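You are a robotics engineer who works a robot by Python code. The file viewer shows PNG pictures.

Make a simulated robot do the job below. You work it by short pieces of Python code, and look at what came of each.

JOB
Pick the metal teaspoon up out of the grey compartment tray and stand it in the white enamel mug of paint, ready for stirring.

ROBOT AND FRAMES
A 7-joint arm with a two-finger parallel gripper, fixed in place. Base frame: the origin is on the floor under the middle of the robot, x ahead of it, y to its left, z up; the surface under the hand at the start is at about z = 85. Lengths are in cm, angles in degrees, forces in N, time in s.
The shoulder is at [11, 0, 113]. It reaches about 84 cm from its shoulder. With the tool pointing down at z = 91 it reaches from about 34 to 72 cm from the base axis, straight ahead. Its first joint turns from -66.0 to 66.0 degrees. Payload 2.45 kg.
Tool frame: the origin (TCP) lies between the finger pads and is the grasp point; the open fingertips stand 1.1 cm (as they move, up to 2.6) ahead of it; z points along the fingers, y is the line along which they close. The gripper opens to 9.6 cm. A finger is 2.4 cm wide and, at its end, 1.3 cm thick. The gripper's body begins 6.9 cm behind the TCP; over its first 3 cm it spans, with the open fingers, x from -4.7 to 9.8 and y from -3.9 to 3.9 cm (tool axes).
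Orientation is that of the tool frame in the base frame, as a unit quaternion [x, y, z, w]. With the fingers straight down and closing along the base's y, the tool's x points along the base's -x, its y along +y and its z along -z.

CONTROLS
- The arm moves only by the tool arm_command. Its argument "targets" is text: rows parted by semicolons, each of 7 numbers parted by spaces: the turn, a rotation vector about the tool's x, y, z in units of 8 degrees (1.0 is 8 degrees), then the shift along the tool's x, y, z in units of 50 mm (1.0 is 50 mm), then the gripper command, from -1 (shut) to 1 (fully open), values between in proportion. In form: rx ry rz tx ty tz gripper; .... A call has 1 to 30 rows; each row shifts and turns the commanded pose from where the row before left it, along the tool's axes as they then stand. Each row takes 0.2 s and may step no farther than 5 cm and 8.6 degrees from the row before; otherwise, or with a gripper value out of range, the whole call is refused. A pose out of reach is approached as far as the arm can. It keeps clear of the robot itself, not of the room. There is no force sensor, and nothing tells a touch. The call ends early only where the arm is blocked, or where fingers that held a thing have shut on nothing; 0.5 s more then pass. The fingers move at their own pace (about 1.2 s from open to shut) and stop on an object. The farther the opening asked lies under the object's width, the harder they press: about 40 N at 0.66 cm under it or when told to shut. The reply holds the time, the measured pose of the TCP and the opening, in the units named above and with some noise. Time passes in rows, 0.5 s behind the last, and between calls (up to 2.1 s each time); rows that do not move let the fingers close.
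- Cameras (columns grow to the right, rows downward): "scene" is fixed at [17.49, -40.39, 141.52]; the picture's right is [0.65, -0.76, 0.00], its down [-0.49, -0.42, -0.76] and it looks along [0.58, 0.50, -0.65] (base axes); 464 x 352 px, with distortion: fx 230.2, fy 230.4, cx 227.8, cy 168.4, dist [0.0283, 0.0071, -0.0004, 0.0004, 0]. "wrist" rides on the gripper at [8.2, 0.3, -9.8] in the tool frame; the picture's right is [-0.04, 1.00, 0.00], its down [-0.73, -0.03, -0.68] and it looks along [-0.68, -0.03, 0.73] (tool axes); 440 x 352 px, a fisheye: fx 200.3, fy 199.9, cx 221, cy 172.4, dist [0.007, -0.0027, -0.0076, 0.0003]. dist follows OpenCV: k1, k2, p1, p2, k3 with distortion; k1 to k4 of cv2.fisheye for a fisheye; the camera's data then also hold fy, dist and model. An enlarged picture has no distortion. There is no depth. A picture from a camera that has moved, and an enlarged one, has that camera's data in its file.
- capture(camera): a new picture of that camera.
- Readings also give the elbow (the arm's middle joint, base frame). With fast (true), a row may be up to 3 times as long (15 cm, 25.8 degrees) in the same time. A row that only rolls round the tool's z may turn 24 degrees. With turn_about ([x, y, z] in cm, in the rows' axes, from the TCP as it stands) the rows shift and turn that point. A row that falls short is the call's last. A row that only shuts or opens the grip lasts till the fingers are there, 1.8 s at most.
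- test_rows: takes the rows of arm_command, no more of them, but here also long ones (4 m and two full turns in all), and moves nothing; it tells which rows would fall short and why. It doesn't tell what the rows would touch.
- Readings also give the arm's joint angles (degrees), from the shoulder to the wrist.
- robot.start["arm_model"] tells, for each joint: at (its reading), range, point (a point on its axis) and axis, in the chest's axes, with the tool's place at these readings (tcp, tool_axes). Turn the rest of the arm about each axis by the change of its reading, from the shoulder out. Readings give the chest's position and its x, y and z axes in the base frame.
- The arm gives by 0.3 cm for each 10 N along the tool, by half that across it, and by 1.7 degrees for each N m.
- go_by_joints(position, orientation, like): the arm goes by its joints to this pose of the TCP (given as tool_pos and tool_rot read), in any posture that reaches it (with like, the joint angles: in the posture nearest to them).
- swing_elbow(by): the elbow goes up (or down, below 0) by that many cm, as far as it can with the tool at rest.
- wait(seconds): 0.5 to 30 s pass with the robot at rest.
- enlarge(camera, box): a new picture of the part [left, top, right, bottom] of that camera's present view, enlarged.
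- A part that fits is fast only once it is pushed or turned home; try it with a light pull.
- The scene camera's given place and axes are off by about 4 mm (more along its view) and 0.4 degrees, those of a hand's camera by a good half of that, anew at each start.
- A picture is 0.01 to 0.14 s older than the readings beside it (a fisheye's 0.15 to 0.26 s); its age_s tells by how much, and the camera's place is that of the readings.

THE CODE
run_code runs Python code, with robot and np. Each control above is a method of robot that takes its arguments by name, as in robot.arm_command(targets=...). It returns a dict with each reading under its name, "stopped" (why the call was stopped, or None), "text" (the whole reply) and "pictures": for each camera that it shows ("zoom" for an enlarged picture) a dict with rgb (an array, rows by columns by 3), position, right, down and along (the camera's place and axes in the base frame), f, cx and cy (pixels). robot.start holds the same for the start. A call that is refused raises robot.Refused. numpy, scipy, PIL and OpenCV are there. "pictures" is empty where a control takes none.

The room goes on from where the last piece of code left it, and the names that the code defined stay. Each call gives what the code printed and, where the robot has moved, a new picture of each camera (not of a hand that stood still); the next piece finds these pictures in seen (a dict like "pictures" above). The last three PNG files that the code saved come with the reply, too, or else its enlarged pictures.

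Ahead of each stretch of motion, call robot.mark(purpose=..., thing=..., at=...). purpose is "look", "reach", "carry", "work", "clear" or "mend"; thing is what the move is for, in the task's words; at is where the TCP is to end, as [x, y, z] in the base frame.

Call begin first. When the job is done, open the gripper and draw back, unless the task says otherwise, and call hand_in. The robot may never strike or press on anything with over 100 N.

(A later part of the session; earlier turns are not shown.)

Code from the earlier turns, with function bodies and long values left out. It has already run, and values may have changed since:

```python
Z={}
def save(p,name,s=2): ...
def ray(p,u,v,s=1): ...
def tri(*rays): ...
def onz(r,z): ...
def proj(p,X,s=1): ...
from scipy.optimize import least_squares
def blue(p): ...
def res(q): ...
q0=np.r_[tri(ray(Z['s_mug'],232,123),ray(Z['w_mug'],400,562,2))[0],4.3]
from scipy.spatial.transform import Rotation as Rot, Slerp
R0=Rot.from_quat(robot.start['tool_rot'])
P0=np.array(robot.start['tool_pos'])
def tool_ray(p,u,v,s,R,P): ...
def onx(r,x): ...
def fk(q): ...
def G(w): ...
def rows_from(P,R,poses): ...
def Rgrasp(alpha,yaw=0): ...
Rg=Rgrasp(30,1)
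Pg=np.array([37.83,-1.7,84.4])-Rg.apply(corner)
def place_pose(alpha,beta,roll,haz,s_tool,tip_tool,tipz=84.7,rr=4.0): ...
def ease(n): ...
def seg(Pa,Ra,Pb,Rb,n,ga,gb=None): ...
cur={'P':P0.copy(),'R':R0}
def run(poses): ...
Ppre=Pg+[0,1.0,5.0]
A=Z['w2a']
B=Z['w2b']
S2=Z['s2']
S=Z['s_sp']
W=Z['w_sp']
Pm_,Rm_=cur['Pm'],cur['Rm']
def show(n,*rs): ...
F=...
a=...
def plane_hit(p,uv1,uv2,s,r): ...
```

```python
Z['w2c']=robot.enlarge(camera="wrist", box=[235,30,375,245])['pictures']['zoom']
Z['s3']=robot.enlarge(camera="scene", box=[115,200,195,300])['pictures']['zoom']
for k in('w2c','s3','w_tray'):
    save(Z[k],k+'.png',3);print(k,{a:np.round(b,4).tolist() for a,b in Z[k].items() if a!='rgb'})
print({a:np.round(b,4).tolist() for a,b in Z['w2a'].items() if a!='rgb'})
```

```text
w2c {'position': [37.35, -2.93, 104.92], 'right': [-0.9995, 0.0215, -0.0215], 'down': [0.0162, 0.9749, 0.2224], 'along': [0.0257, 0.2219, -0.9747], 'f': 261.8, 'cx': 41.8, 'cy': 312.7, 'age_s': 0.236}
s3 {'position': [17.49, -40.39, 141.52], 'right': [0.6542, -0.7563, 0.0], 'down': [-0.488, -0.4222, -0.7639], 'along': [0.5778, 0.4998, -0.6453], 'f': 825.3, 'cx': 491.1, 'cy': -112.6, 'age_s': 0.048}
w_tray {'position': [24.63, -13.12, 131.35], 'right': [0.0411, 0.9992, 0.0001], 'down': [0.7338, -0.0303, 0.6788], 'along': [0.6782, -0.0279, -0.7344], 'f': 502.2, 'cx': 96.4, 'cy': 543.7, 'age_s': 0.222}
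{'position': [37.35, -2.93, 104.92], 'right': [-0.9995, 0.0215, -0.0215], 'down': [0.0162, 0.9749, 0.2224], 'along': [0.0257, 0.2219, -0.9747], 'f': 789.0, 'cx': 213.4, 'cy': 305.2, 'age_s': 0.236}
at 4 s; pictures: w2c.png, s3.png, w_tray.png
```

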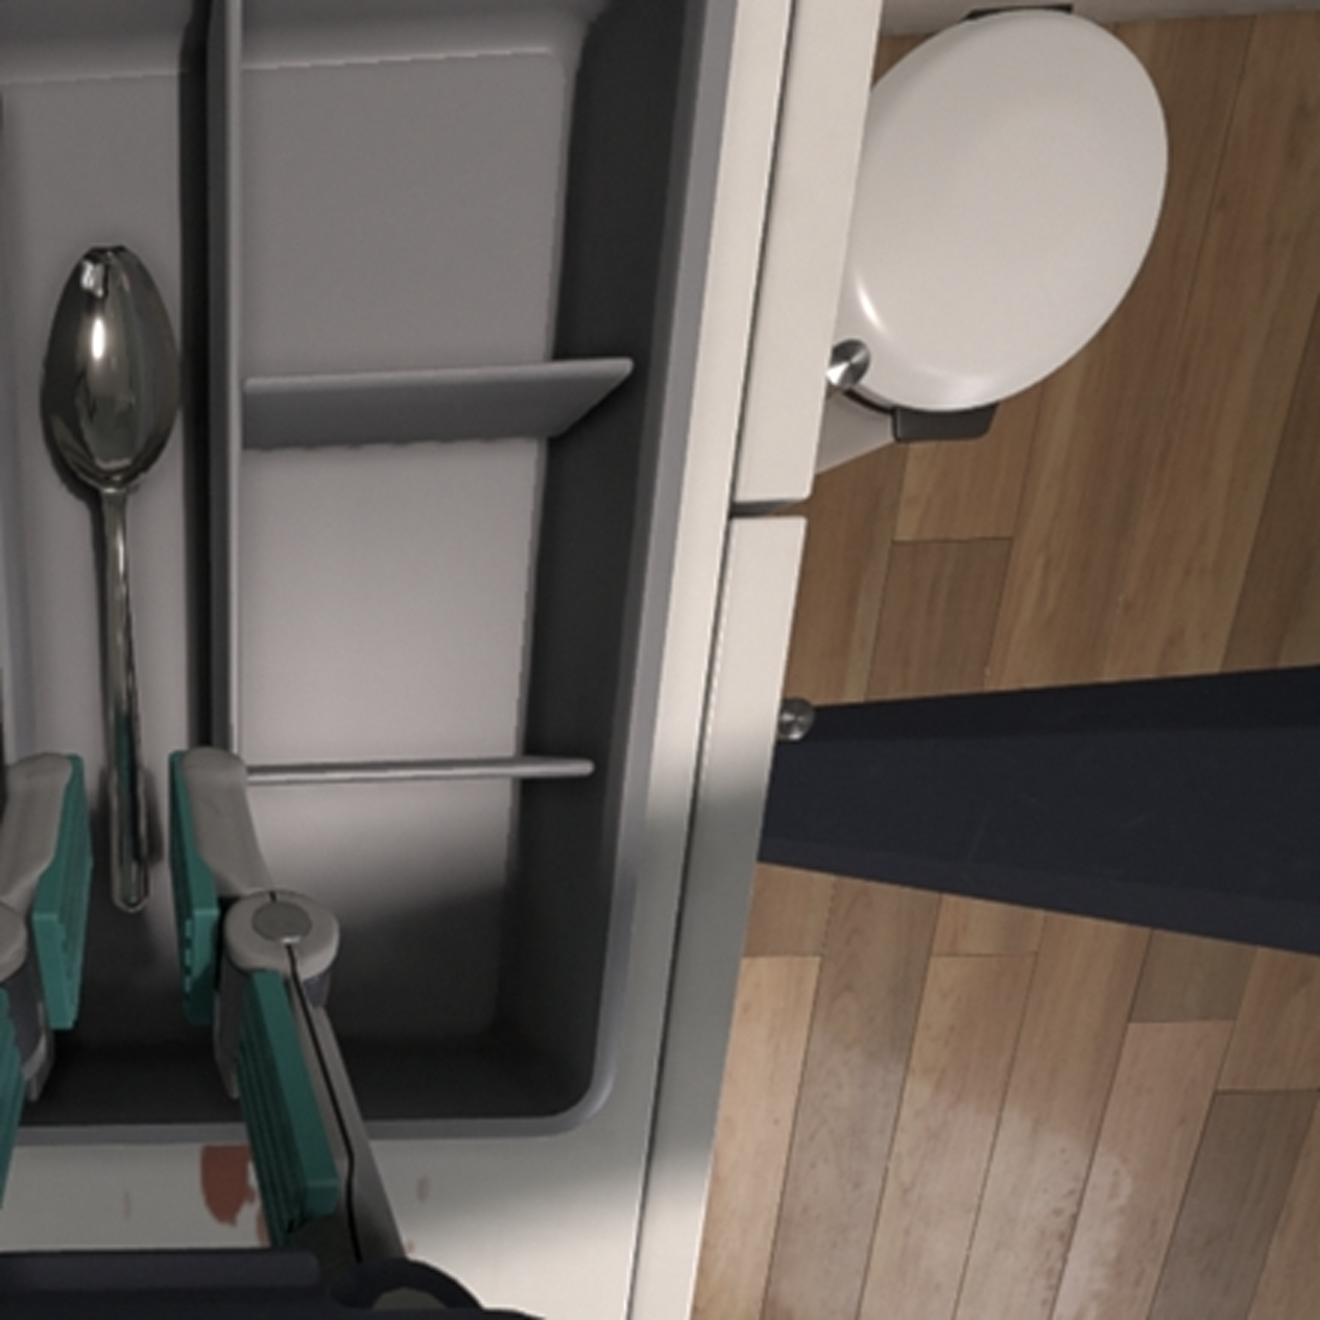

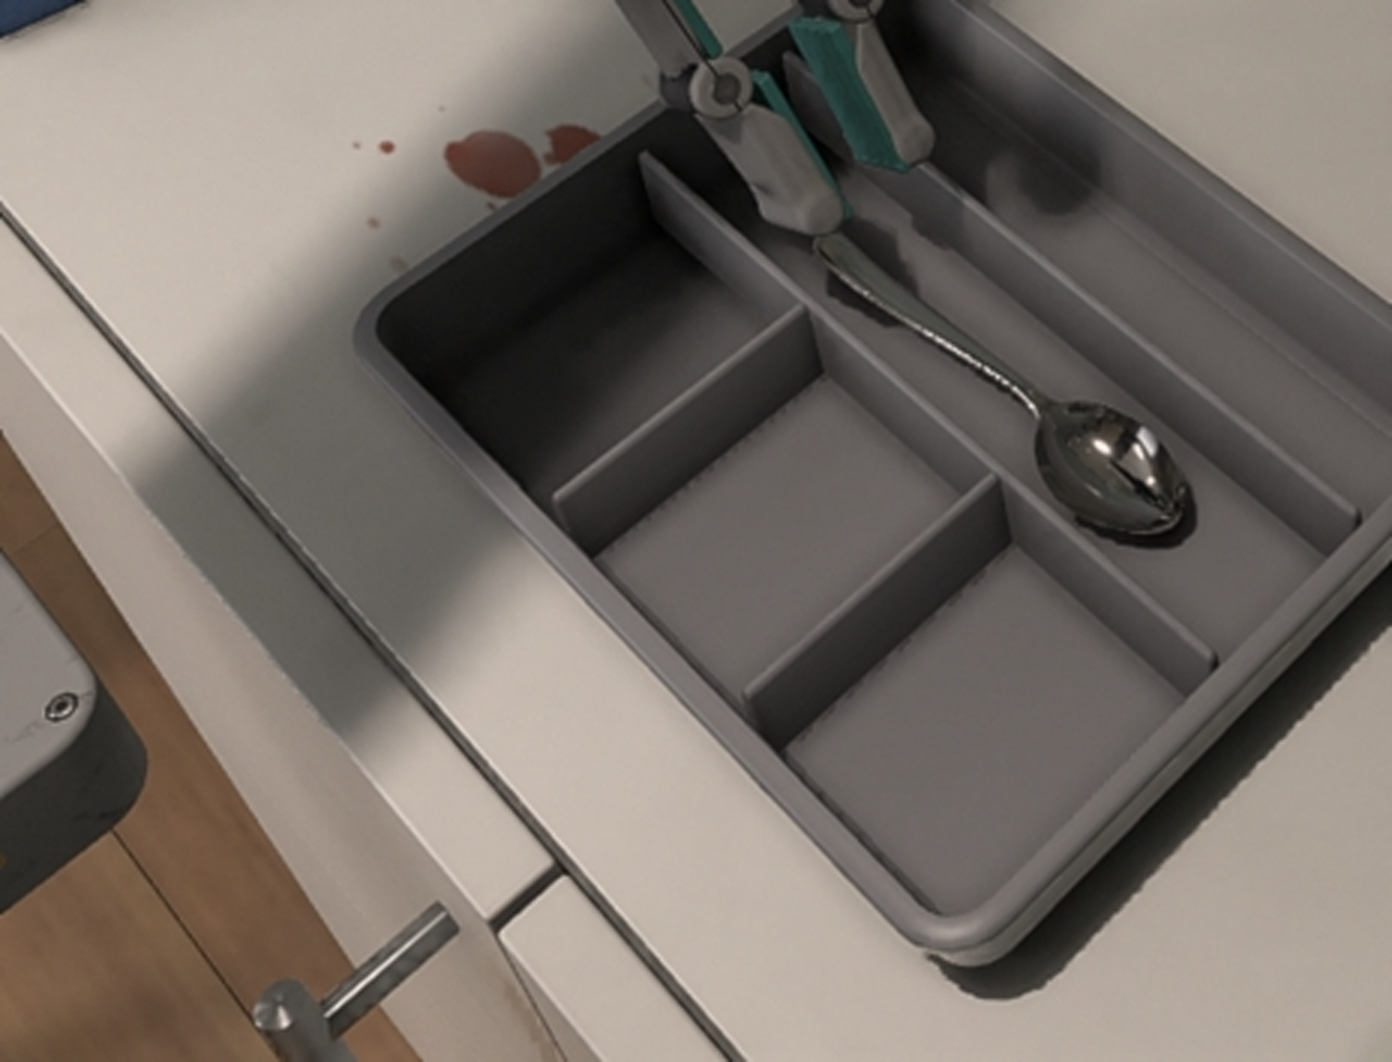

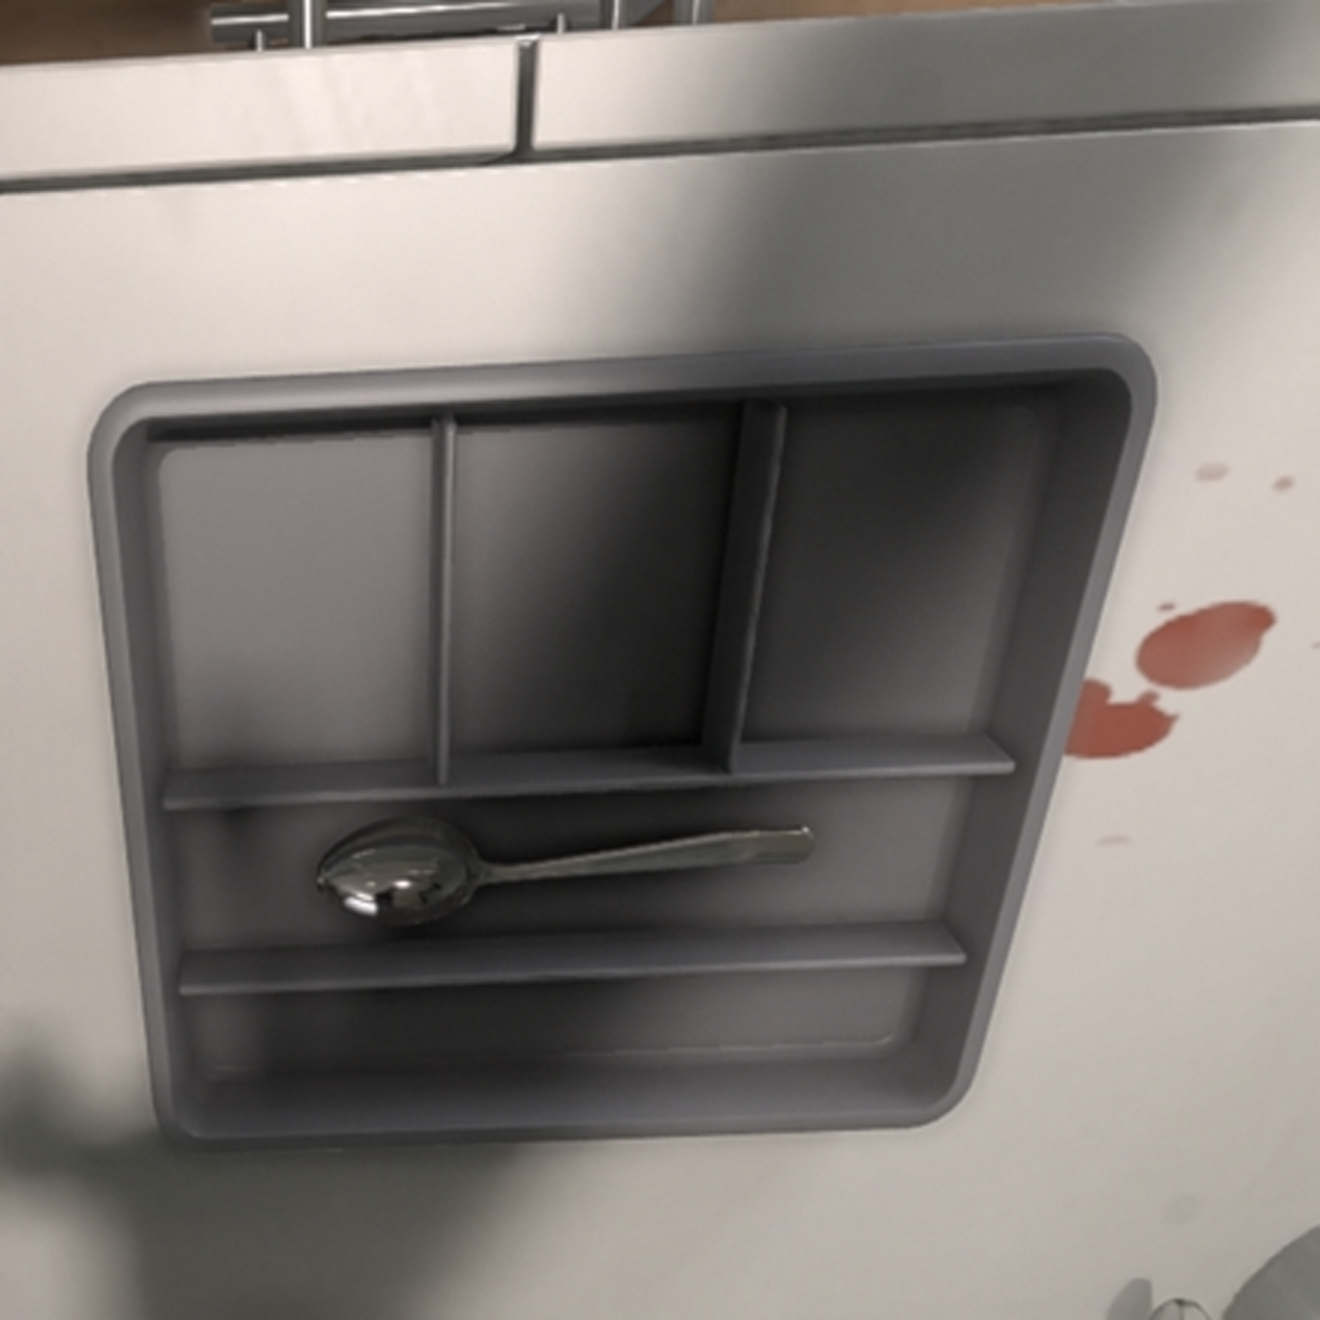

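```python
TP={1:(P0,R0),2:(Pm_,Rm_)}
view={'s_tray':0,'s_mug':0,'s_sp':0,'s_f':0,'s2':0,'s3':0,'w_tray':1,'w_sp':1,'w_mug':1,'w_fl':1,'w_fr':1,'w2a':2,'w2b':2,'w2c':2}
OBS={
'end':[('s_sp',217,108,2),('w_sp',757,442,2),('w2a',545,693,2.5)],
'neck':[('s_sp',546,357,2),('w_sp',312,481,2),('w2b',541,470,2.5)],
'tip':[('s_sp',742,527,2),('w_sp',86,490,2),('w2b',531,120,2.5)],
'T1':[('s2',433,496,2.5),('w_sp',646,343,2),('w2c',243,773,3)],
'T2':[('s2',697,728,2.5),('w_sp',254,360,2),('w2b',728,314,2.5)],
'T1e':[('s3',557,496,3),('w_tray',781,409,3),('w2c',590,767,3)],
'T2e':[('s3',747,694,3),('w_tray',450,420,3),('w2c',630,363,3)],
'T2b':[('s2',723,822,2.5),('w_sp',232,326,2)],
'T1b':[('s2',466,588,2.5),('w_sp',604,306,2)],
'dotA':[('s3',398,264,3),('w_tray',1211,471,3),('w2c',424,1189,3)],
'dotB':[('s3',373,222,3),('w_tray',1284,484,3),('w2c',409,1246,3)],
'dotC':[('s3',491,206,3),('w_tray',1166,607,3)],
'dotD':[('w_tray',1113,840,3),('w2c',127,1203,3)],
'gapA':[('s3',487,920,3),('w_tray',539,36,3),('w2c',805,518,3)],
'gapB':[('s3',499,935,3),('w_tray',517,37,3),('w2c',808,498,3)],
'd1p':[('s3',644,153,3),('w_tray',1012,766,3)],
'd2p':[('s3',789,55,3),('w_tray',964,958,3)],
'd1m':[('s3',1214,657,3),('w_tray',166,804,3)],
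'd2m':[('s3',1357,515,3),('w_tray',181,990,3)],
}
# finger features: (group, side, pose) ; group params x,|y|,z
FOBS=[('k2',-1,2,('w2a',139,736,2.5)),('k2',-1,2,('s2',515,61,2.5)),('k2',1,2,('w2a',924,717,2.5)),('k2',1,2,('s2',329,195,2.5)),
('k1',-1,1,('w_fl',306,393,2)),('k1',1,1,('w_fr',535,391,2)),('k1',-1,1,('s_f',597,420,2)),('k1',1,1,('s_f',155,177,2)),
('u2',-1,2,('w2a',424,305,2.5)),('u2',1,2,('w2a',643,297,2.5)),('u2',-1,2,('s2',575,309,2.5)),
('l2',-1,2,('w2a',448,582,2.5)),('l2',1,2,('w2a',642,574,2.5)),('l2',-1,2,('s2',509,292,2.5))]
FG={'k2':[1.3,2.1,-1.95],'k1':[1.3,6.3,-3.3],'u2':[1.2,.78,2.65],'l2':[-1.2,.78,2.65]}
def bundle(tsig=0.07,rsig=0.12):
    names=list(OBS);gs=list(FG);ks=list(TP)
    n0=12+6*len(ks)
    x0=np.r_[np.zeros(n0),np.concatenate([tri(*[ray(Z[k],u,v,s) for k,u,v,s in OBS[n]])[0] for n in names]),np.concatenate([FG[g] for g in gs])]
    def tool(x,k):
        d=x[12+6*ks.index(k):][:6];P,R=TP[k];return P+d[:3],Rot.from_rotvec(np.radians(d[3:]))*R
    def cam(x,key):
        p=dict(Z[key]);M=np.c_[p['right'],p['down'],p['along']];o=np.array(p['position']);k=view[key]
        if k==0: o=o+M@x[:3];M=M@Rot.from_rotvec(np.radians(x[3:6])).as_matrix()
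        else:
            o=o+M@x[6:9];M=M@Rot.from_rotvec(np.radians(x[9:12])).as_matrix()
            P,R=TP[k];P2,R2=tool(x,k);D=R2*R.inv();o=P2+D.apply(o-P);M=D.as_matrix()@M
        p.update(position=o,right=M[:,0],down=M[:,1],along=M[:,2]);return p
    def err(p,X,u,v,s):
        o,d=ray(p,u,v,s);w=X-o;L=np.linalg.norm(w);return np.cross(w,d)/(0.015+0.0005*L)
    def res(x):
        C={k:cam(x,k) for k in view}
        out=[x[:3]/[.3,.3,.5],x[3:6]/.3,x[6:9]/[.17,.17,.3],x[9:12]/.18]
        for i in range(len(ks)): out+=[x[12+6*i:15+6*i]/tsig,x[15+6*i:18+6*i]/rsig]
        X=dict(zip(names+gs,x[n0:].reshape(-1,3)))
        for n in names:
            for k,u,v,s in OBS[n]: out.append(err(C[k],X[n],u,v,s))
        for g,side,k,(key,u,v,s) in FOBS:
            P,R=tool(x,k);out.append(err(C[key],P+R.apply(X[g]*[1,side,1]),u,v,s))
        out.append(np.array([X['u2'][0]+X['l2'][0],X['u2'][2]-X['l2'][2],X['k1'][0]-X['k2'][0]])/0.05)
        for grp in(['T1','T2','T1e','T2e','d1p','d2p','d1m','d2m'],['dotA','dotB','dotC','dotD'],['T1b','T2b']):
            z=np.array([X[n][2] for n in grp]);out.append((z-z.mean())/0.05)
        return np.concatenate(out)
    f=least_squares(res,x0,loss='soft_l1',f_scale=2)
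    sd=np.sqrt(np.diag(np.linalg.inv(f.jac.T@f.jac)))
    X=dict(zip(names+gs,f.x[n0:].reshape(-1,3)));SD=dict(zip(names+gs,sd[n0:].reshape(-1,3)))
    print('cost',f.cost,'max',np.abs(f.fun).max());print(f.x[:n0].reshape(-1,6))
    return X,SD,(lambda key:cam(f.x,key)),(lambda k:tool(f.x,k))
for ts,rs in((0.07,0.12),(0.2,0.3)):
    X,SD,CAM,TOOL=bundle(ts,rs)
    for n in X: print(n,X[n],SD[n])
    P,R=TOOL(2);print('low corner mid',P+R.apply(X['l2']*[1,0,1]))
```

```text
cost 41.51508510880989 max 3.233544498080508
[[-0.11  0.25  0.49  0.58 -0.07 -0.27]
 [-0.03  0.19 -0.27 -0.11  0.01 -0.11]
 [ 0.05 -0.03  0.01 -0.11 -0.05  0.12]
 [-0.05  0.02  0.   -0.    0.07 -0.23]]
end [37.73  0.95 85.7 ] [0.07 0.11 0.21]
neck [37.83 -8.36 86.8 ] [0.07 0.09 0.19]
tip [ 37.89 -12.99  86.45] [0.08 0.09 0.18]
T1 [35.21 -2.39 88.19] [0.07 0.1  0.18]
T2 [35.24 -9.74 88.18] [0.07 0.09 0.18]
T1e [27.97 -2.38 88.19] [0.08 0.1  0.18]
T2e [27.99 -9.82 88.16] [0.08 0.09 0.18]
T2b [35.21 -9.97 85.51] [0.08 0.1  0.22]
T1b [35.17 -2.58 85.5 ] [0.08 0.11 0.22]
dotA [29.74  9.06 85.34] [0.08 0.13 0.21]
dotB [30.05 10.88 85.33] [0.08 0.14 0.21]
dotC [32.5   8.92 85.34] [0.09 0.14 0.22]
dotD [38.02  9.4  85.35] [0.08 0.13 0.22]
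gapA [21.77 -7.88 84.83] [0.09 0.1  0.2 ]
gapB [21.75 -8.33 84.79] [0.09 0.1  0.2 ]
d1p [35.37  4.85 88.19] [0.08 0.12 0.19]
d2p [40.12  4.86 88.17] [0.09 0.12 0.19]
d1m [ 35.45 -16.96  88.16] [0.08 0.09 0.19]
d2m [ 40.18 -16.98  88.17] [0.09 0.09 0.19]
k2 [ 1.37  2.08 -2.32] [0.06 0.02 0.19]
k1 [ 1.43  6.15 -3.8 ] [0.07 0.05 0.2 ]
u2 [1.23 0.79 2.34] [0.03 0.02 0.18]
l2 [-1.24  0.78  2.33] [0.03 0.02 0.18]
low corner mid [37.64 -0.72 89.64]
cost 37.237938849779894 max 2.9240686201161767
[[-0.07  0.17  0.43  0.35 -0.04 -0.24]
 [-0.02  0.1  -0.18  0.02 -0.02 -0.12]
 [ 0.1  -0.05  0.12 -0.24  0.    0.1 ]
 [-0.08  0.03 -0.02 -0.05  0.23 -0.33]]
end [37.67  0.85 85.51] [0.17 0.18 0.31]
neck [37.77 -8.48 86.65] [0.16 0.16 0.28]
tip [ 37.82 -13.12  86.31] [0.16 0.17 0.28]
T1 [35.15 -2.5  88.04] [0.16 0.17 0.27]
T2 [35.17 -9.85 88.04] [0.16 0.16 0.27]
T1e [27.9  -2.48 88.04] [0.17 0.17 0.27]
T2e [27.9  -9.93 88.03] [0.17 0.16 0.27]
T2b [ 35.15 -10.09  85.34] [0.17 0.17 0.31]
T1b [35.1  -2.69 85.33] [0.17 0.18 0.31]
dotA [29.67  9.   85.12] [0.17 0.22 0.31]
dotB [29.99 10.82 85.11] [0.18 0.23 0.31]
dotC [32.44  8.85 85.12] [0.17 0.22 0.31]
dotD [37.98  9.32 85.12] [0.18 0.22 0.32]
gapA [21.67 -7.99 84.7 ] [0.19 0.17 0.3 ]
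gapB [21.65 -8.43 84.67] [0.19 0.17 0.3 ]
d1p [35.3   4.74 88.04] [0.17 0.2  0.28]
d2p [40.05  4.74 88.02] [0.18 0.2  0.28]
d1m [ 35.39 -17.09  88.02] [0.16 0.17 0.27]
d2m [ 40.13 -17.11  88.02] [0.17 0.17 0.27]
k2 [ 1.38  2.09 -2.15] [0.06 0.02 0.2 ]
k1 [ 1.44  6.16 -3.64] [0.07 0.06 0.2 ]
u2 [1.24 0.79 2.54] [0.03 0.02 0.2 ]
l2 [-1.24  0.78  2.53] [0.03 0.02 0.2 ]
low corner mid [37.6  -0.81 89.45]
at 4 s; pictures: none, as the robot has not moved
```

```python
X,SD,CAM,TOOL=bundle(0.1,0.2)
A=CAM('w2a');B=CAM('w2b');S=CAM('s_sp');W=CAM('w_sp')
zf=X['T1b'][2];zd=X['T1'][2];print('floor',zf,'div',zd,'end',X['end'],'neck',X['neck'],'tip',X['tip'])
P,R=TOOL(2);low=P+R.apply(X['l2']*[1,0,1]);print('low',low,X['l2'],'tool y',R.apply([0,1,0]).round(4).tolist())
for v,u1,u2 in[(640,499,590),(500,496,588),(350,492,578),(200,490,566),(20,490,552)]:
    a=onz(ray(A,u1,v,2.5),zf+.4);b=onz(ray(A,u2,v,2.5),zf+.4);print((a+b)/2,(a-b)[0].round(2))
print('div2 top inner',onz(ray(A,245,280,2.5),zd),onz(ray(A,222,10,2.5),zd),'bot',onz(ray(A,311,280,2.5),zf),onz(ray(A,295,10,2.5),zf))
print('div1 top inner',onz(ray(A,795,280,2.5),zd),onz(ray(A,792,10,2.5),zd),'bot',onz(ray(A,751,280,2.5),zf),onz(ray(A,749,10,2.5),zf))
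for uv in[(450,150),(700,350),(920,535)]: print('floor at div2',plane_hit(B,(391,10),(431,840),2.5,ray(S,*uv,2)))
for uv in[(250,110),(290,148),(340,190),(400,238),(460,283),(520,324)]: print('handle far edge',plane_hit(B,(529,620),(539,1040),2.5,ray(S,*uv,2)))
for uv in[(212,143),(255,180),(300,210),(350,240),(400,269),(470,311)]: print('handle near edge',plane_hit(B,(566,680),(590,1020),2.5,ray(S,*uv,2)))
bs=[(CAM(k),blue(Z[k])) for k in('s_mug','w_mug')]
f=least_squares(res,q0,loss='soft_l1',f_scale=0.2);print('mug',f.x,np.std(f.fun))
for uv in [(0,32),(300,195),(463,283)]: print('wall s',onz(ray(CAM('s_mug'),*uv),X['dotA'][2]))
for uv in [(140,486),(640,472),(870,465)]: print('wall',onz(ray(CAM('w_mug'),*uv,2),X['dotA'][2]))
print(robot.capture(camera='wrist')['text'])
```

```text
cost 39.069611770341176 max 3.0495460875589235
[[-0.11  0.23  0.52  0.48 -0.04 -0.27]
 [-0.02  0.15 -0.21 -0.03 -0.01 -0.12]
 [ 0.07 -0.03  0.04 -0.18 -0.05  0.12]
 [-0.06  0.02 -0.01 -0.02  0.13 -0.29]]
floor 85.41898947437473 div 88.11766949906185 end [37.71  0.89 85.61] neck [37.8  -8.41 86.74] tip [ 37.86 -13.05  86.39]
low [37.62 -0.77 89.55] [-1.24  0.78  2.43] tool y [-1.0, -0.0078, -0.0016]
[37.68  0.34 85.82] 0.9
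[37.67 -1.04 85.82] 0.89
[37.71 -2.48 85.82] 0.82
[37.74 -3.87 85.82] 0.72
[37.77 -5.47 85.82] 0.57
div2 top inner [40.09 -3.15 88.12] [40.15 -5.3  88.12] bot [39.88 -3.19 85.42] [39.91 -5.67 85.42]
div1 top inner [35.47 -3.04 88.12] [35.51 -5.17 88.12] bot [35.61 -3.08 85.42] [35.62 -5.56 85.42]
floor at div2 [39.8  -3.38 86.03]
floor at div2 [ 39.74 -10.11  86.43]
floor at div2 [ 39.76 -15.37  86.32]
handle far edge [38.12  0.41 85.57]
handle far edge [38.12 -0.74 85.44]
handle far edge [38.11 -2.21 85.5 ]
handle far edge [38.1  -3.95 85.68]
handle far edge [38.08 -5.68 85.97]
handle far edge [38.05 -7.38 86.42]
handle near edge [37.2   0.34 85.56]
handle near edge [37.26 -0.81 85.42]
handle near edge [37.33 -2.07 85.59]
handle near edge [37.4  -3.46 85.91]
handle near edge [37.47 -4.83 86.25]
handle near edge [37.56 -6.68 86.67]
mug [ 64.65 -29.1   93.05   4.3 ] 0.07804951637127168
wall s [ 69.32 -11.93  85.23]
wall s [ 69.52 -33.11  85.23]
wall s [ 69.65 -42.42  85.23]
wall [ 69.63 -37.99  85.23]
wall [ 69.56 -25.95  85.23]
wall [ 69.51 -20.46  85.23]
taken
at 4 s; pictures: none, as the robot has not moved
```

```python
MUG=f.x[:3].copy()
lc=X['l2']*[1,0,1]
# offset between calibrated world and commanded frame at this pose
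off=(cur['P']+cur['R'].apply(lc))-low;print('off',off)
Rg=Rgrasp(25,1.5)
target=np.array([37.74,-2.9,zf])
Pg=target+off-Rg.apply(lc);print(Pg)
robot.mark(purpose="reach",thing="metal teaspoon",at=[float(x) for x in Pg])
r=run(seg(cur['P'],cur['R'],Pg+[0,0,0.9],Rg,8,G(1.21)))
TP[3]=(cur['Pm'],cur['Rm'])
Z['w3a']=robot.enlarge(camera="wrist", box=[170,105,275,200])['pictures']['zoom']
Z['s4']=robot.enlarge(camera="scene", box=[155,212,207,255])['pictures']['zoom']
for k in('w3a','s4'):
    save(Z[k],k+'.png',2.5)
```

```text
off [ 0.2   0.19 -0.02]
[37.95 -2.81 88.13]
time_s: 6.0
tool_pos: [37.93, -2.94, 89.08]
tool_rot: [0.697, -0.684, 0.154, 0.151]
opening: 1.19
joint angles: [-6.5, 35.1, 7.3, 137.5, -67.3, 31.2, -13.1]
elbow: [31.58, 2.81, 137.79]
joints allow a turn about the tool's z of: [300.0, -160.0]
chest position: [10.99, 0.03, 113.04]
chest axes: [[1.0, 0.0, 0.0], [0.0, 1.0, 0.0], [0.0, 0.0, 1.0]]
stopped None err [-0.02 -0.13  0.05] [ 0.09 -0.01 -0.42]
at 6 s; pictures: scene, wrist, w3a.png, s4.png
```

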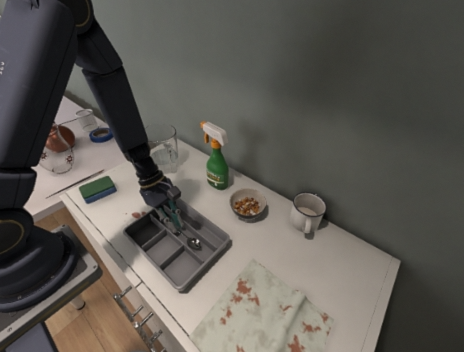

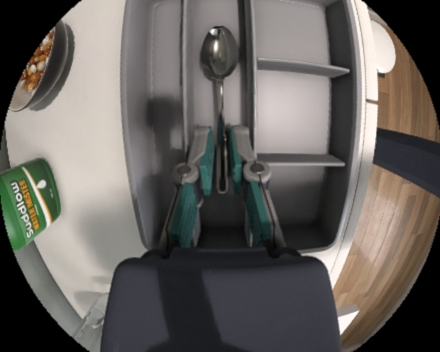

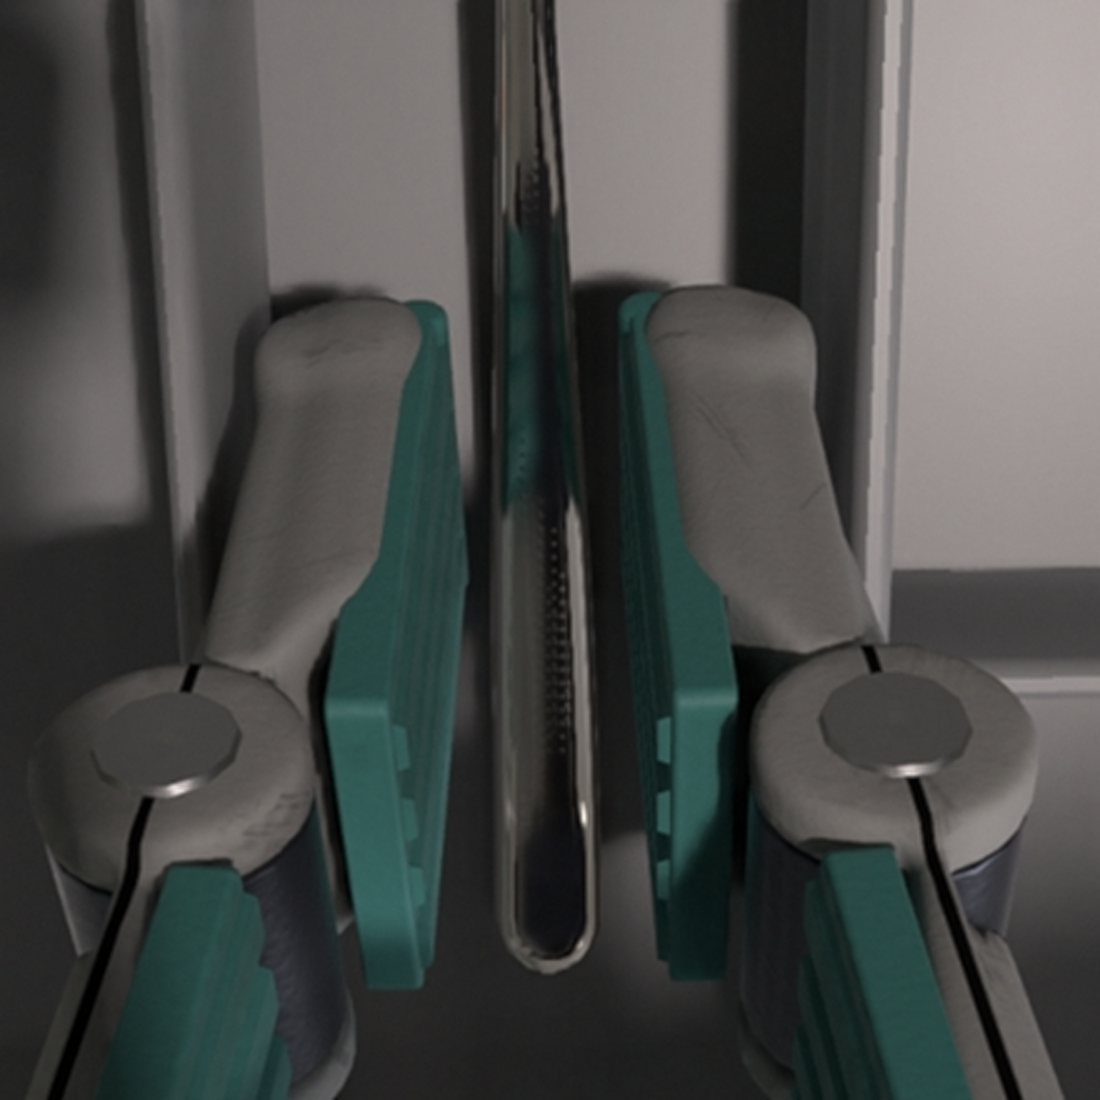

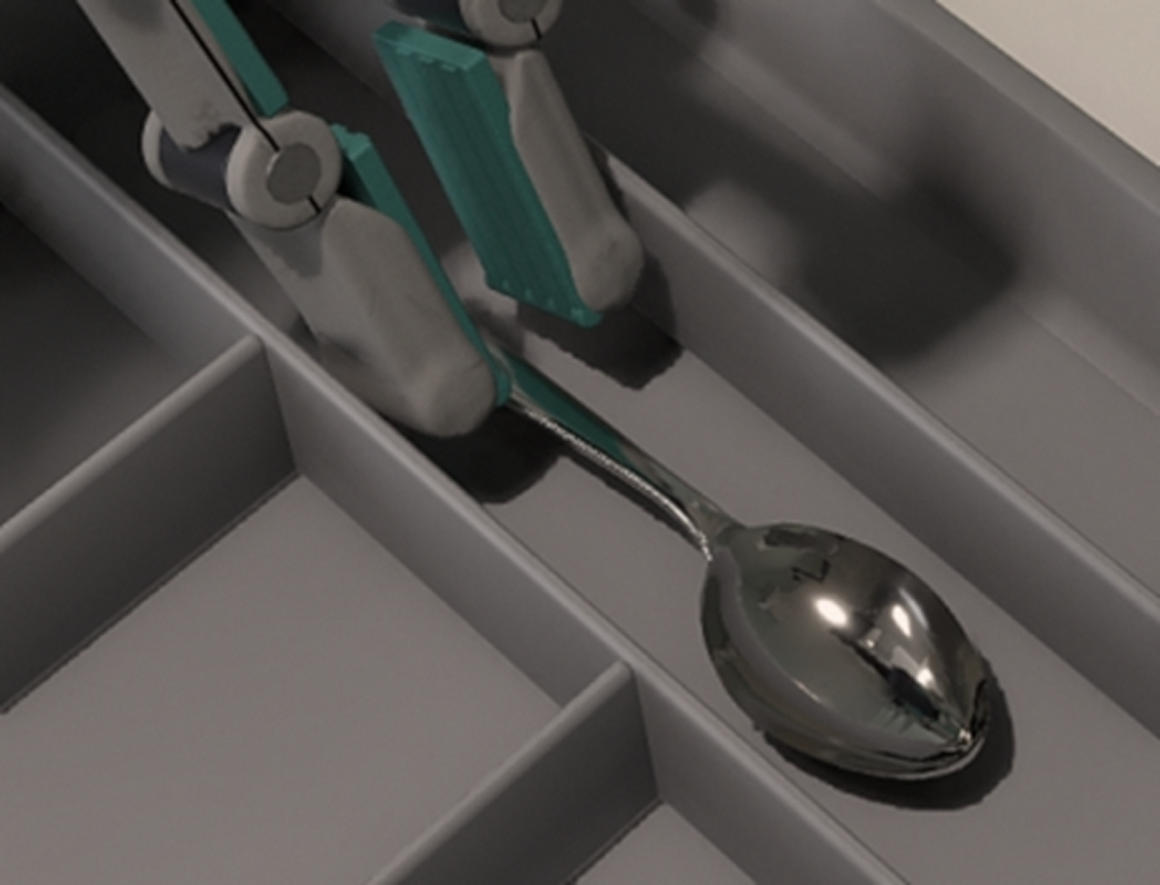

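```python
Z['w3b']=robot.enlarge(camera="wrist", box=[165,20,275,170])['pictures']['zoom']
Z['w3c']=robot.enlarge(camera="wrist", box=[235,30,385,245])['pictures']['zoom']
Z['s5']=robot.enlarge(camera="scene", box=[168,219,192,238])['pictures']['zoom']
for k in('w3b','w3c','s5'): save(Z[k],k+'.png',3)
print(Z['s5']['f'],Z['w3a']['position'])
```

```text
3604.5 [ 37.62  -6.21 101.41]
at 6 s; pictures: w3b.png, w3c.png, s5.png
```

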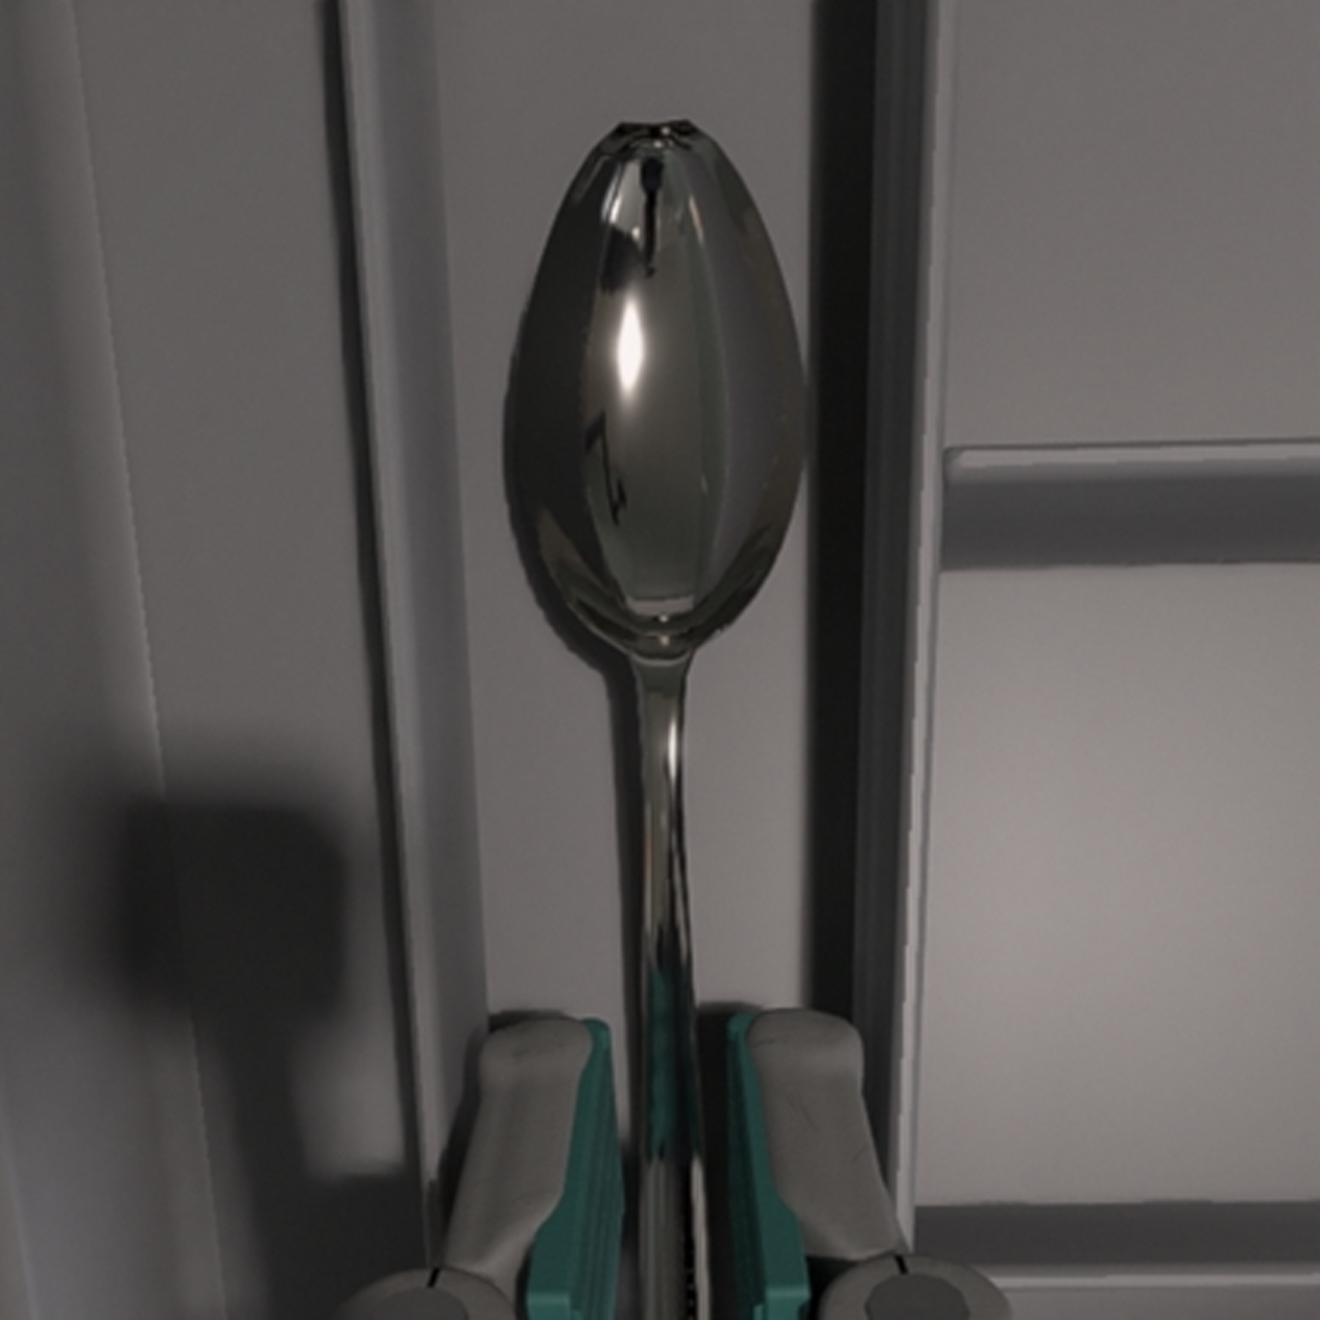

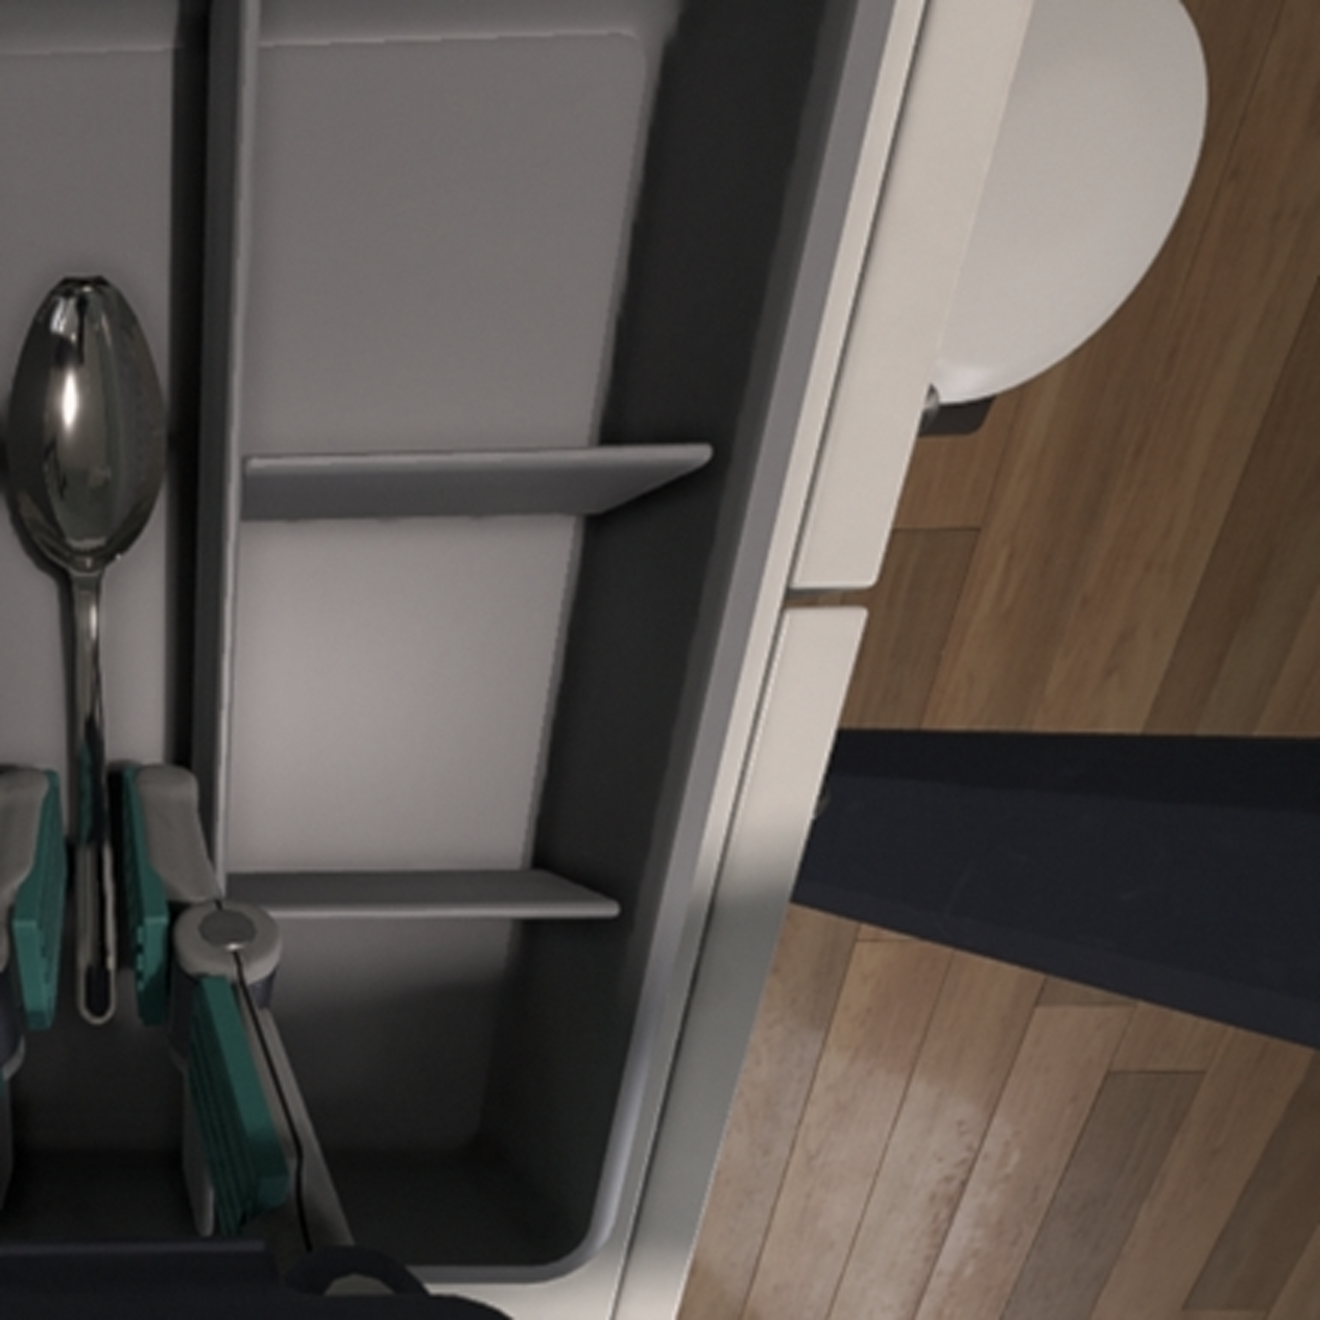

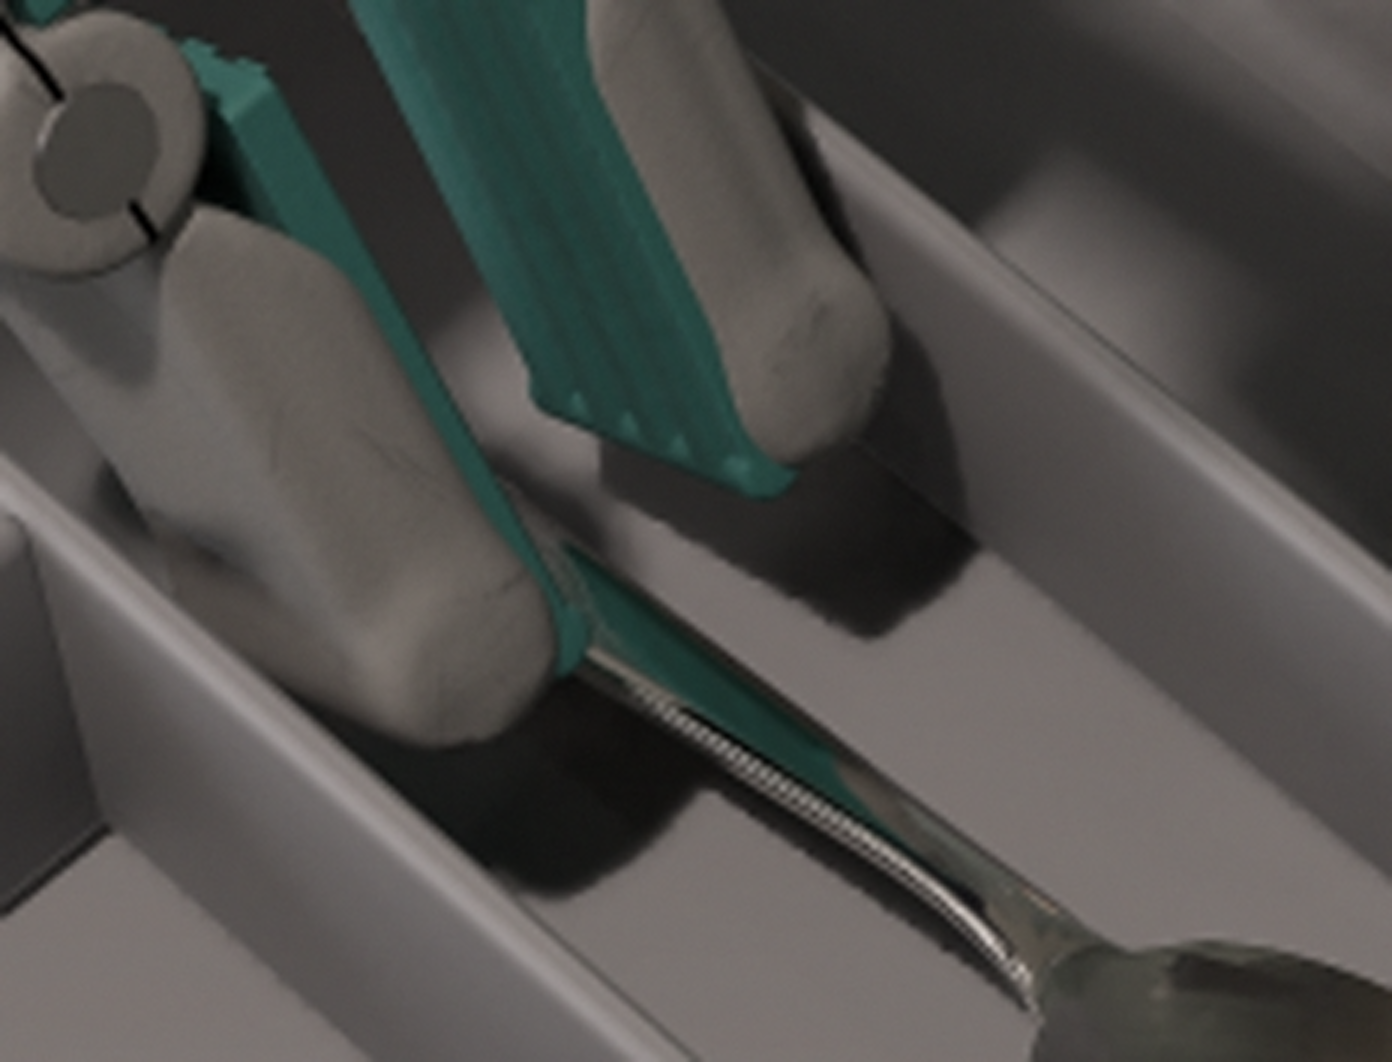

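```python
view.update({'w3a':3,'w3b':3,'w3c':3,'s4':0,'s5':0})
OBS['end'].append(('w3a',550,971,2.5));OBS['neck'].append(('w3b',661,659,3));OBS['tip'].append(('w3b',655,123,3))
OBS['T2']+= [('w3b',952,458,3),('s4',623,664,2.5)];OBS['T1']+=[('s4',252,337,2.5)]
OBS['T1b']+=[('s4',299,472,2.5)];OBS['T2b']+=[('s4',660,800,2.5)]
OBS['T1e'].append(('w3c',615,909,3));OBS['T2e'].append(('w3c',708,450,3));OBS['gapA'].append(('w3c',867,607,3));OBS['gapB'].append(('w3c',875,587,3))
FOBS+=[('k3',-1,3,('w3a',166,738,2.5)),('k3',1,3,('w3a',895,719,2.5)),('k3',1,3,('s5',98,151,3)),
('u3',-1,3,('w3a',443,306,2.5)),('u3',1,3,('w3a',621,298,2.5)),('u3',-1,3,('s5',757,496,3)),
('l3',-1,3,('w3a',468,582,2.5)),('l3',1,3,('w3a',622,574,2.5)),('l3',-1,3,('s5',534,402,3))]
FG.update({'k3':[1.3,2,-1.95],'u3':[1.2,.63,2.6],'l3':[-1.2,.63,2.6]})
for ts,rs in((0.2,0.3),(0.05,0.1),(0.1,0.2)):
    X,SD,CAM,TOOL=bundle(ts,rs)
    P,R=TOOL(3);low3=P+R.apply(X['l3']*[1,0,1])
    print('low',low3,X['l3'],X['u3'],{n:X[n] for n in('end','neck','tip','T1','T1b','T2b','dotA')})
    for uv in[(985,548),(1380,872)]: print('floor at div2',plane_hit(CAM('w3b'),(435,10),(489,1000),3,ray(CAM('s5'),*uv,3)))
    for uv in[(700,362),(1150,729)]: print('floor at div2',plane_hit(CAM('w3b'),(435,10),(489,1000),3,ray(CAM('s4'),*uv,2.5)))
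    for uv in[(620,572),(750,675),(850,752),(950,828)]: print('handle far edge',plane_hit(CAM('w3a'),(494,20),(492,500),2.5,ray(CAM('s5'),*uv,3)))
    print('handle c',onz(ray(CAM('w3a'),542,540,2.5),X['T1b'][2]+.3))
```

```text
cost 59.27776084687623 max 3.391323848813123
[[-0.07  0.19  0.45  0.4   0.01 -0.21]
 [-0.04  0.11 -0.16  0.03 -0.03 -0.11]
 [ 0.14 -0.05  0.12 -0.15 -0.03  0.04]
 [-0.01  0.04 -0.03  0.08  0.17 -0.46]
 [-0.11 -0.    0.01 -0.22  0.23  0.2 ]]
low [37.81 -2.78 86.14] [-1.4   0.63  2.61] [1.05 0.65 2.64] {'end': array([37.78,  0.89, 85.49]), 'neck': array([37.86, -8.47, 86.63]), 'tip': array([ 37.88, -13.09,  86.27]), 'T1': array([35.23, -2.44, 88.  ]), 'T1b': array([35.2 , -2.62, 85.22]), 'T2b': array([ 35.22, -10.05,  85.23]), 'dotA': array([29.78,  9.09, 85.04])}
floor at div2 [39.98 -5.08 85.18]
floor at div2 [39.99 -8.64 85.23]
floor at div2 [40.   -5.34 85.1 ]
floor at div2 [ 39.99 -14.13  85.31]
handle far edge [38.19 -3.9  85.74]
handle far edge [38.15 -5.19 85.95]
handle far edge [38.12 -6.17 86.13]
handle far edge [38.09 -7.13 86.32]
handle c [37.8  -2.97 85.52]
cost 69.10597728845055 max 3.8962986176632133
[[-0.16  0.28  0.45  0.63  0.02 -0.23]
 [-0.04  0.21 -0.27 -0.15 -0.01 -0.1 ]
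 [ 0.04 -0.01  0.01 -0.04 -0.06  0.03]
 [ 0.02  0.02 -0.02  0.04 -0.   -0.39]
 [-0.06 -0.02  0.02 -0.05  0.05  0.15]]
low [37.86 -2.68 86.31] [-1.43  0.62  2.41] [1.03 0.64 2.44] {'end': array([37.83,  1.  , 85.66]), 'neck': array([37.9 , -8.35, 86.77]), 'tip': array([ 37.93, -12.96,  86.4 ]), 'T1': array([35.28, -2.33, 88.14]), 'T1b': array([35.26, -2.51, 85.37]), 'T2b': array([35.28, -9.93, 85.38]), 'dotA': array([29.83,  9.17, 85.24])}
floor at div2 [40.03 -4.96 85.34]
floor at div2 [40.03 -8.53 85.4 ]
floor at div2 [40.05 -5.22 85.26]
floor at div2 [ 40.02 -14.02  85.5 ]
handle far edge [38.24 -3.78 85.9 ]
handle far edge [38.2  -5.07 86.1 ]
handle far edge [38.17 -6.05 86.28]
handle far edge [38.14 -7.01 86.48]
handle c [37.86 -2.86 85.67]
cost 62.242067557722564 max 3.4927583007374174
[[-0.13  0.25  0.51  0.51  0.02 -0.23]
 [-0.04  0.15 -0.2  -0.03 -0.02 -0.11]
 [ 0.09 -0.02  0.04 -0.1  -0.08  0.04]
 [ 0.01  0.03 -0.03  0.07  0.07 -0.44]
 [-0.08 -0.01  0.02 -0.14  0.13  0.19]]
low [37.84 -2.74 86.21] [-1.41  0.63  2.52] [1.04 0.64 2.56] {'end': array([37.8 ,  0.93, 85.57]), 'neck': array([37.88, -8.42, 86.7 ]), 'tip': array([ 37.9 , -13.02,  86.33]), 'T1': array([35.26, -2.4 , 88.06]), 'T1b': array([35.23, -2.58, 85.29]), 'T2b': array([35.25, -9.99, 85.3 ]), 'dotA': array([29.81,  9.11, 85.12])}
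floor at div2 [40.01 -5.03 85.25]
floor at div2 [40.01 -8.59 85.31]
floor at div2 [40.02 -5.28 85.17]
floor at div2 [ 40.01 -14.07  85.4 ]
handle far edge [38.21 -3.85 85.81]
handle far edge [38.18 -5.14 86.02]
handle far edge [38.15 -6.12 86.2 ]
handle far edge [38.12 -7.08 86.39]
handle c [37.83 -2.92 85.59]
at 6 s; pictures: none, as the robot has not moved
```

```python
Pg=cur['P']+[0,0,-1.03]
robot.mark(purpose="reach",thing="metal teaspoon",at=[float(x) for x in Pg])
r=run(seg(cur['P'],cur['R'],Pg,Rg,3,G(1.21)))
Z['w4a']=robot.enlarge(camera="wrist", box=[170,105,275,200])['pictures']['zoom']
Z['s6']=robot.enlarge(camera="scene", box=[168,219,192,238])['pictures']['zoom']
for k in('w4a','s6'): save(Z[k],k+'.png',2.5 if k[0]=='w' else 3)
```

```text
time_s: 6.7
tool_pos: [37.99, -2.93, 88.32]
tool_rot: [0.697, -0.684, 0.155, 0.151]
opening: 1.19
joint angles: [-7.5, 36.9, 6.1, 137.2, -69.8, 30.2, -10.2]
elbow: [32.38, 3.05, 137.1]
joints allow a turn about the tool's z of: [310.0, -170.0]
chest position: [10.98, 0.03, 113.04]
chest axes: [[1.0, 0.0, 0.0001], [0.0, 1.0, 0.0], [-0.0001, 0.0, 1.0]]
stopped None err [ 0.04 -0.12  0.32] [ 0.01 -0.09 -0.4 ]
at 7 s; pictures: scene, wrist, w4a.png, s6.png
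```

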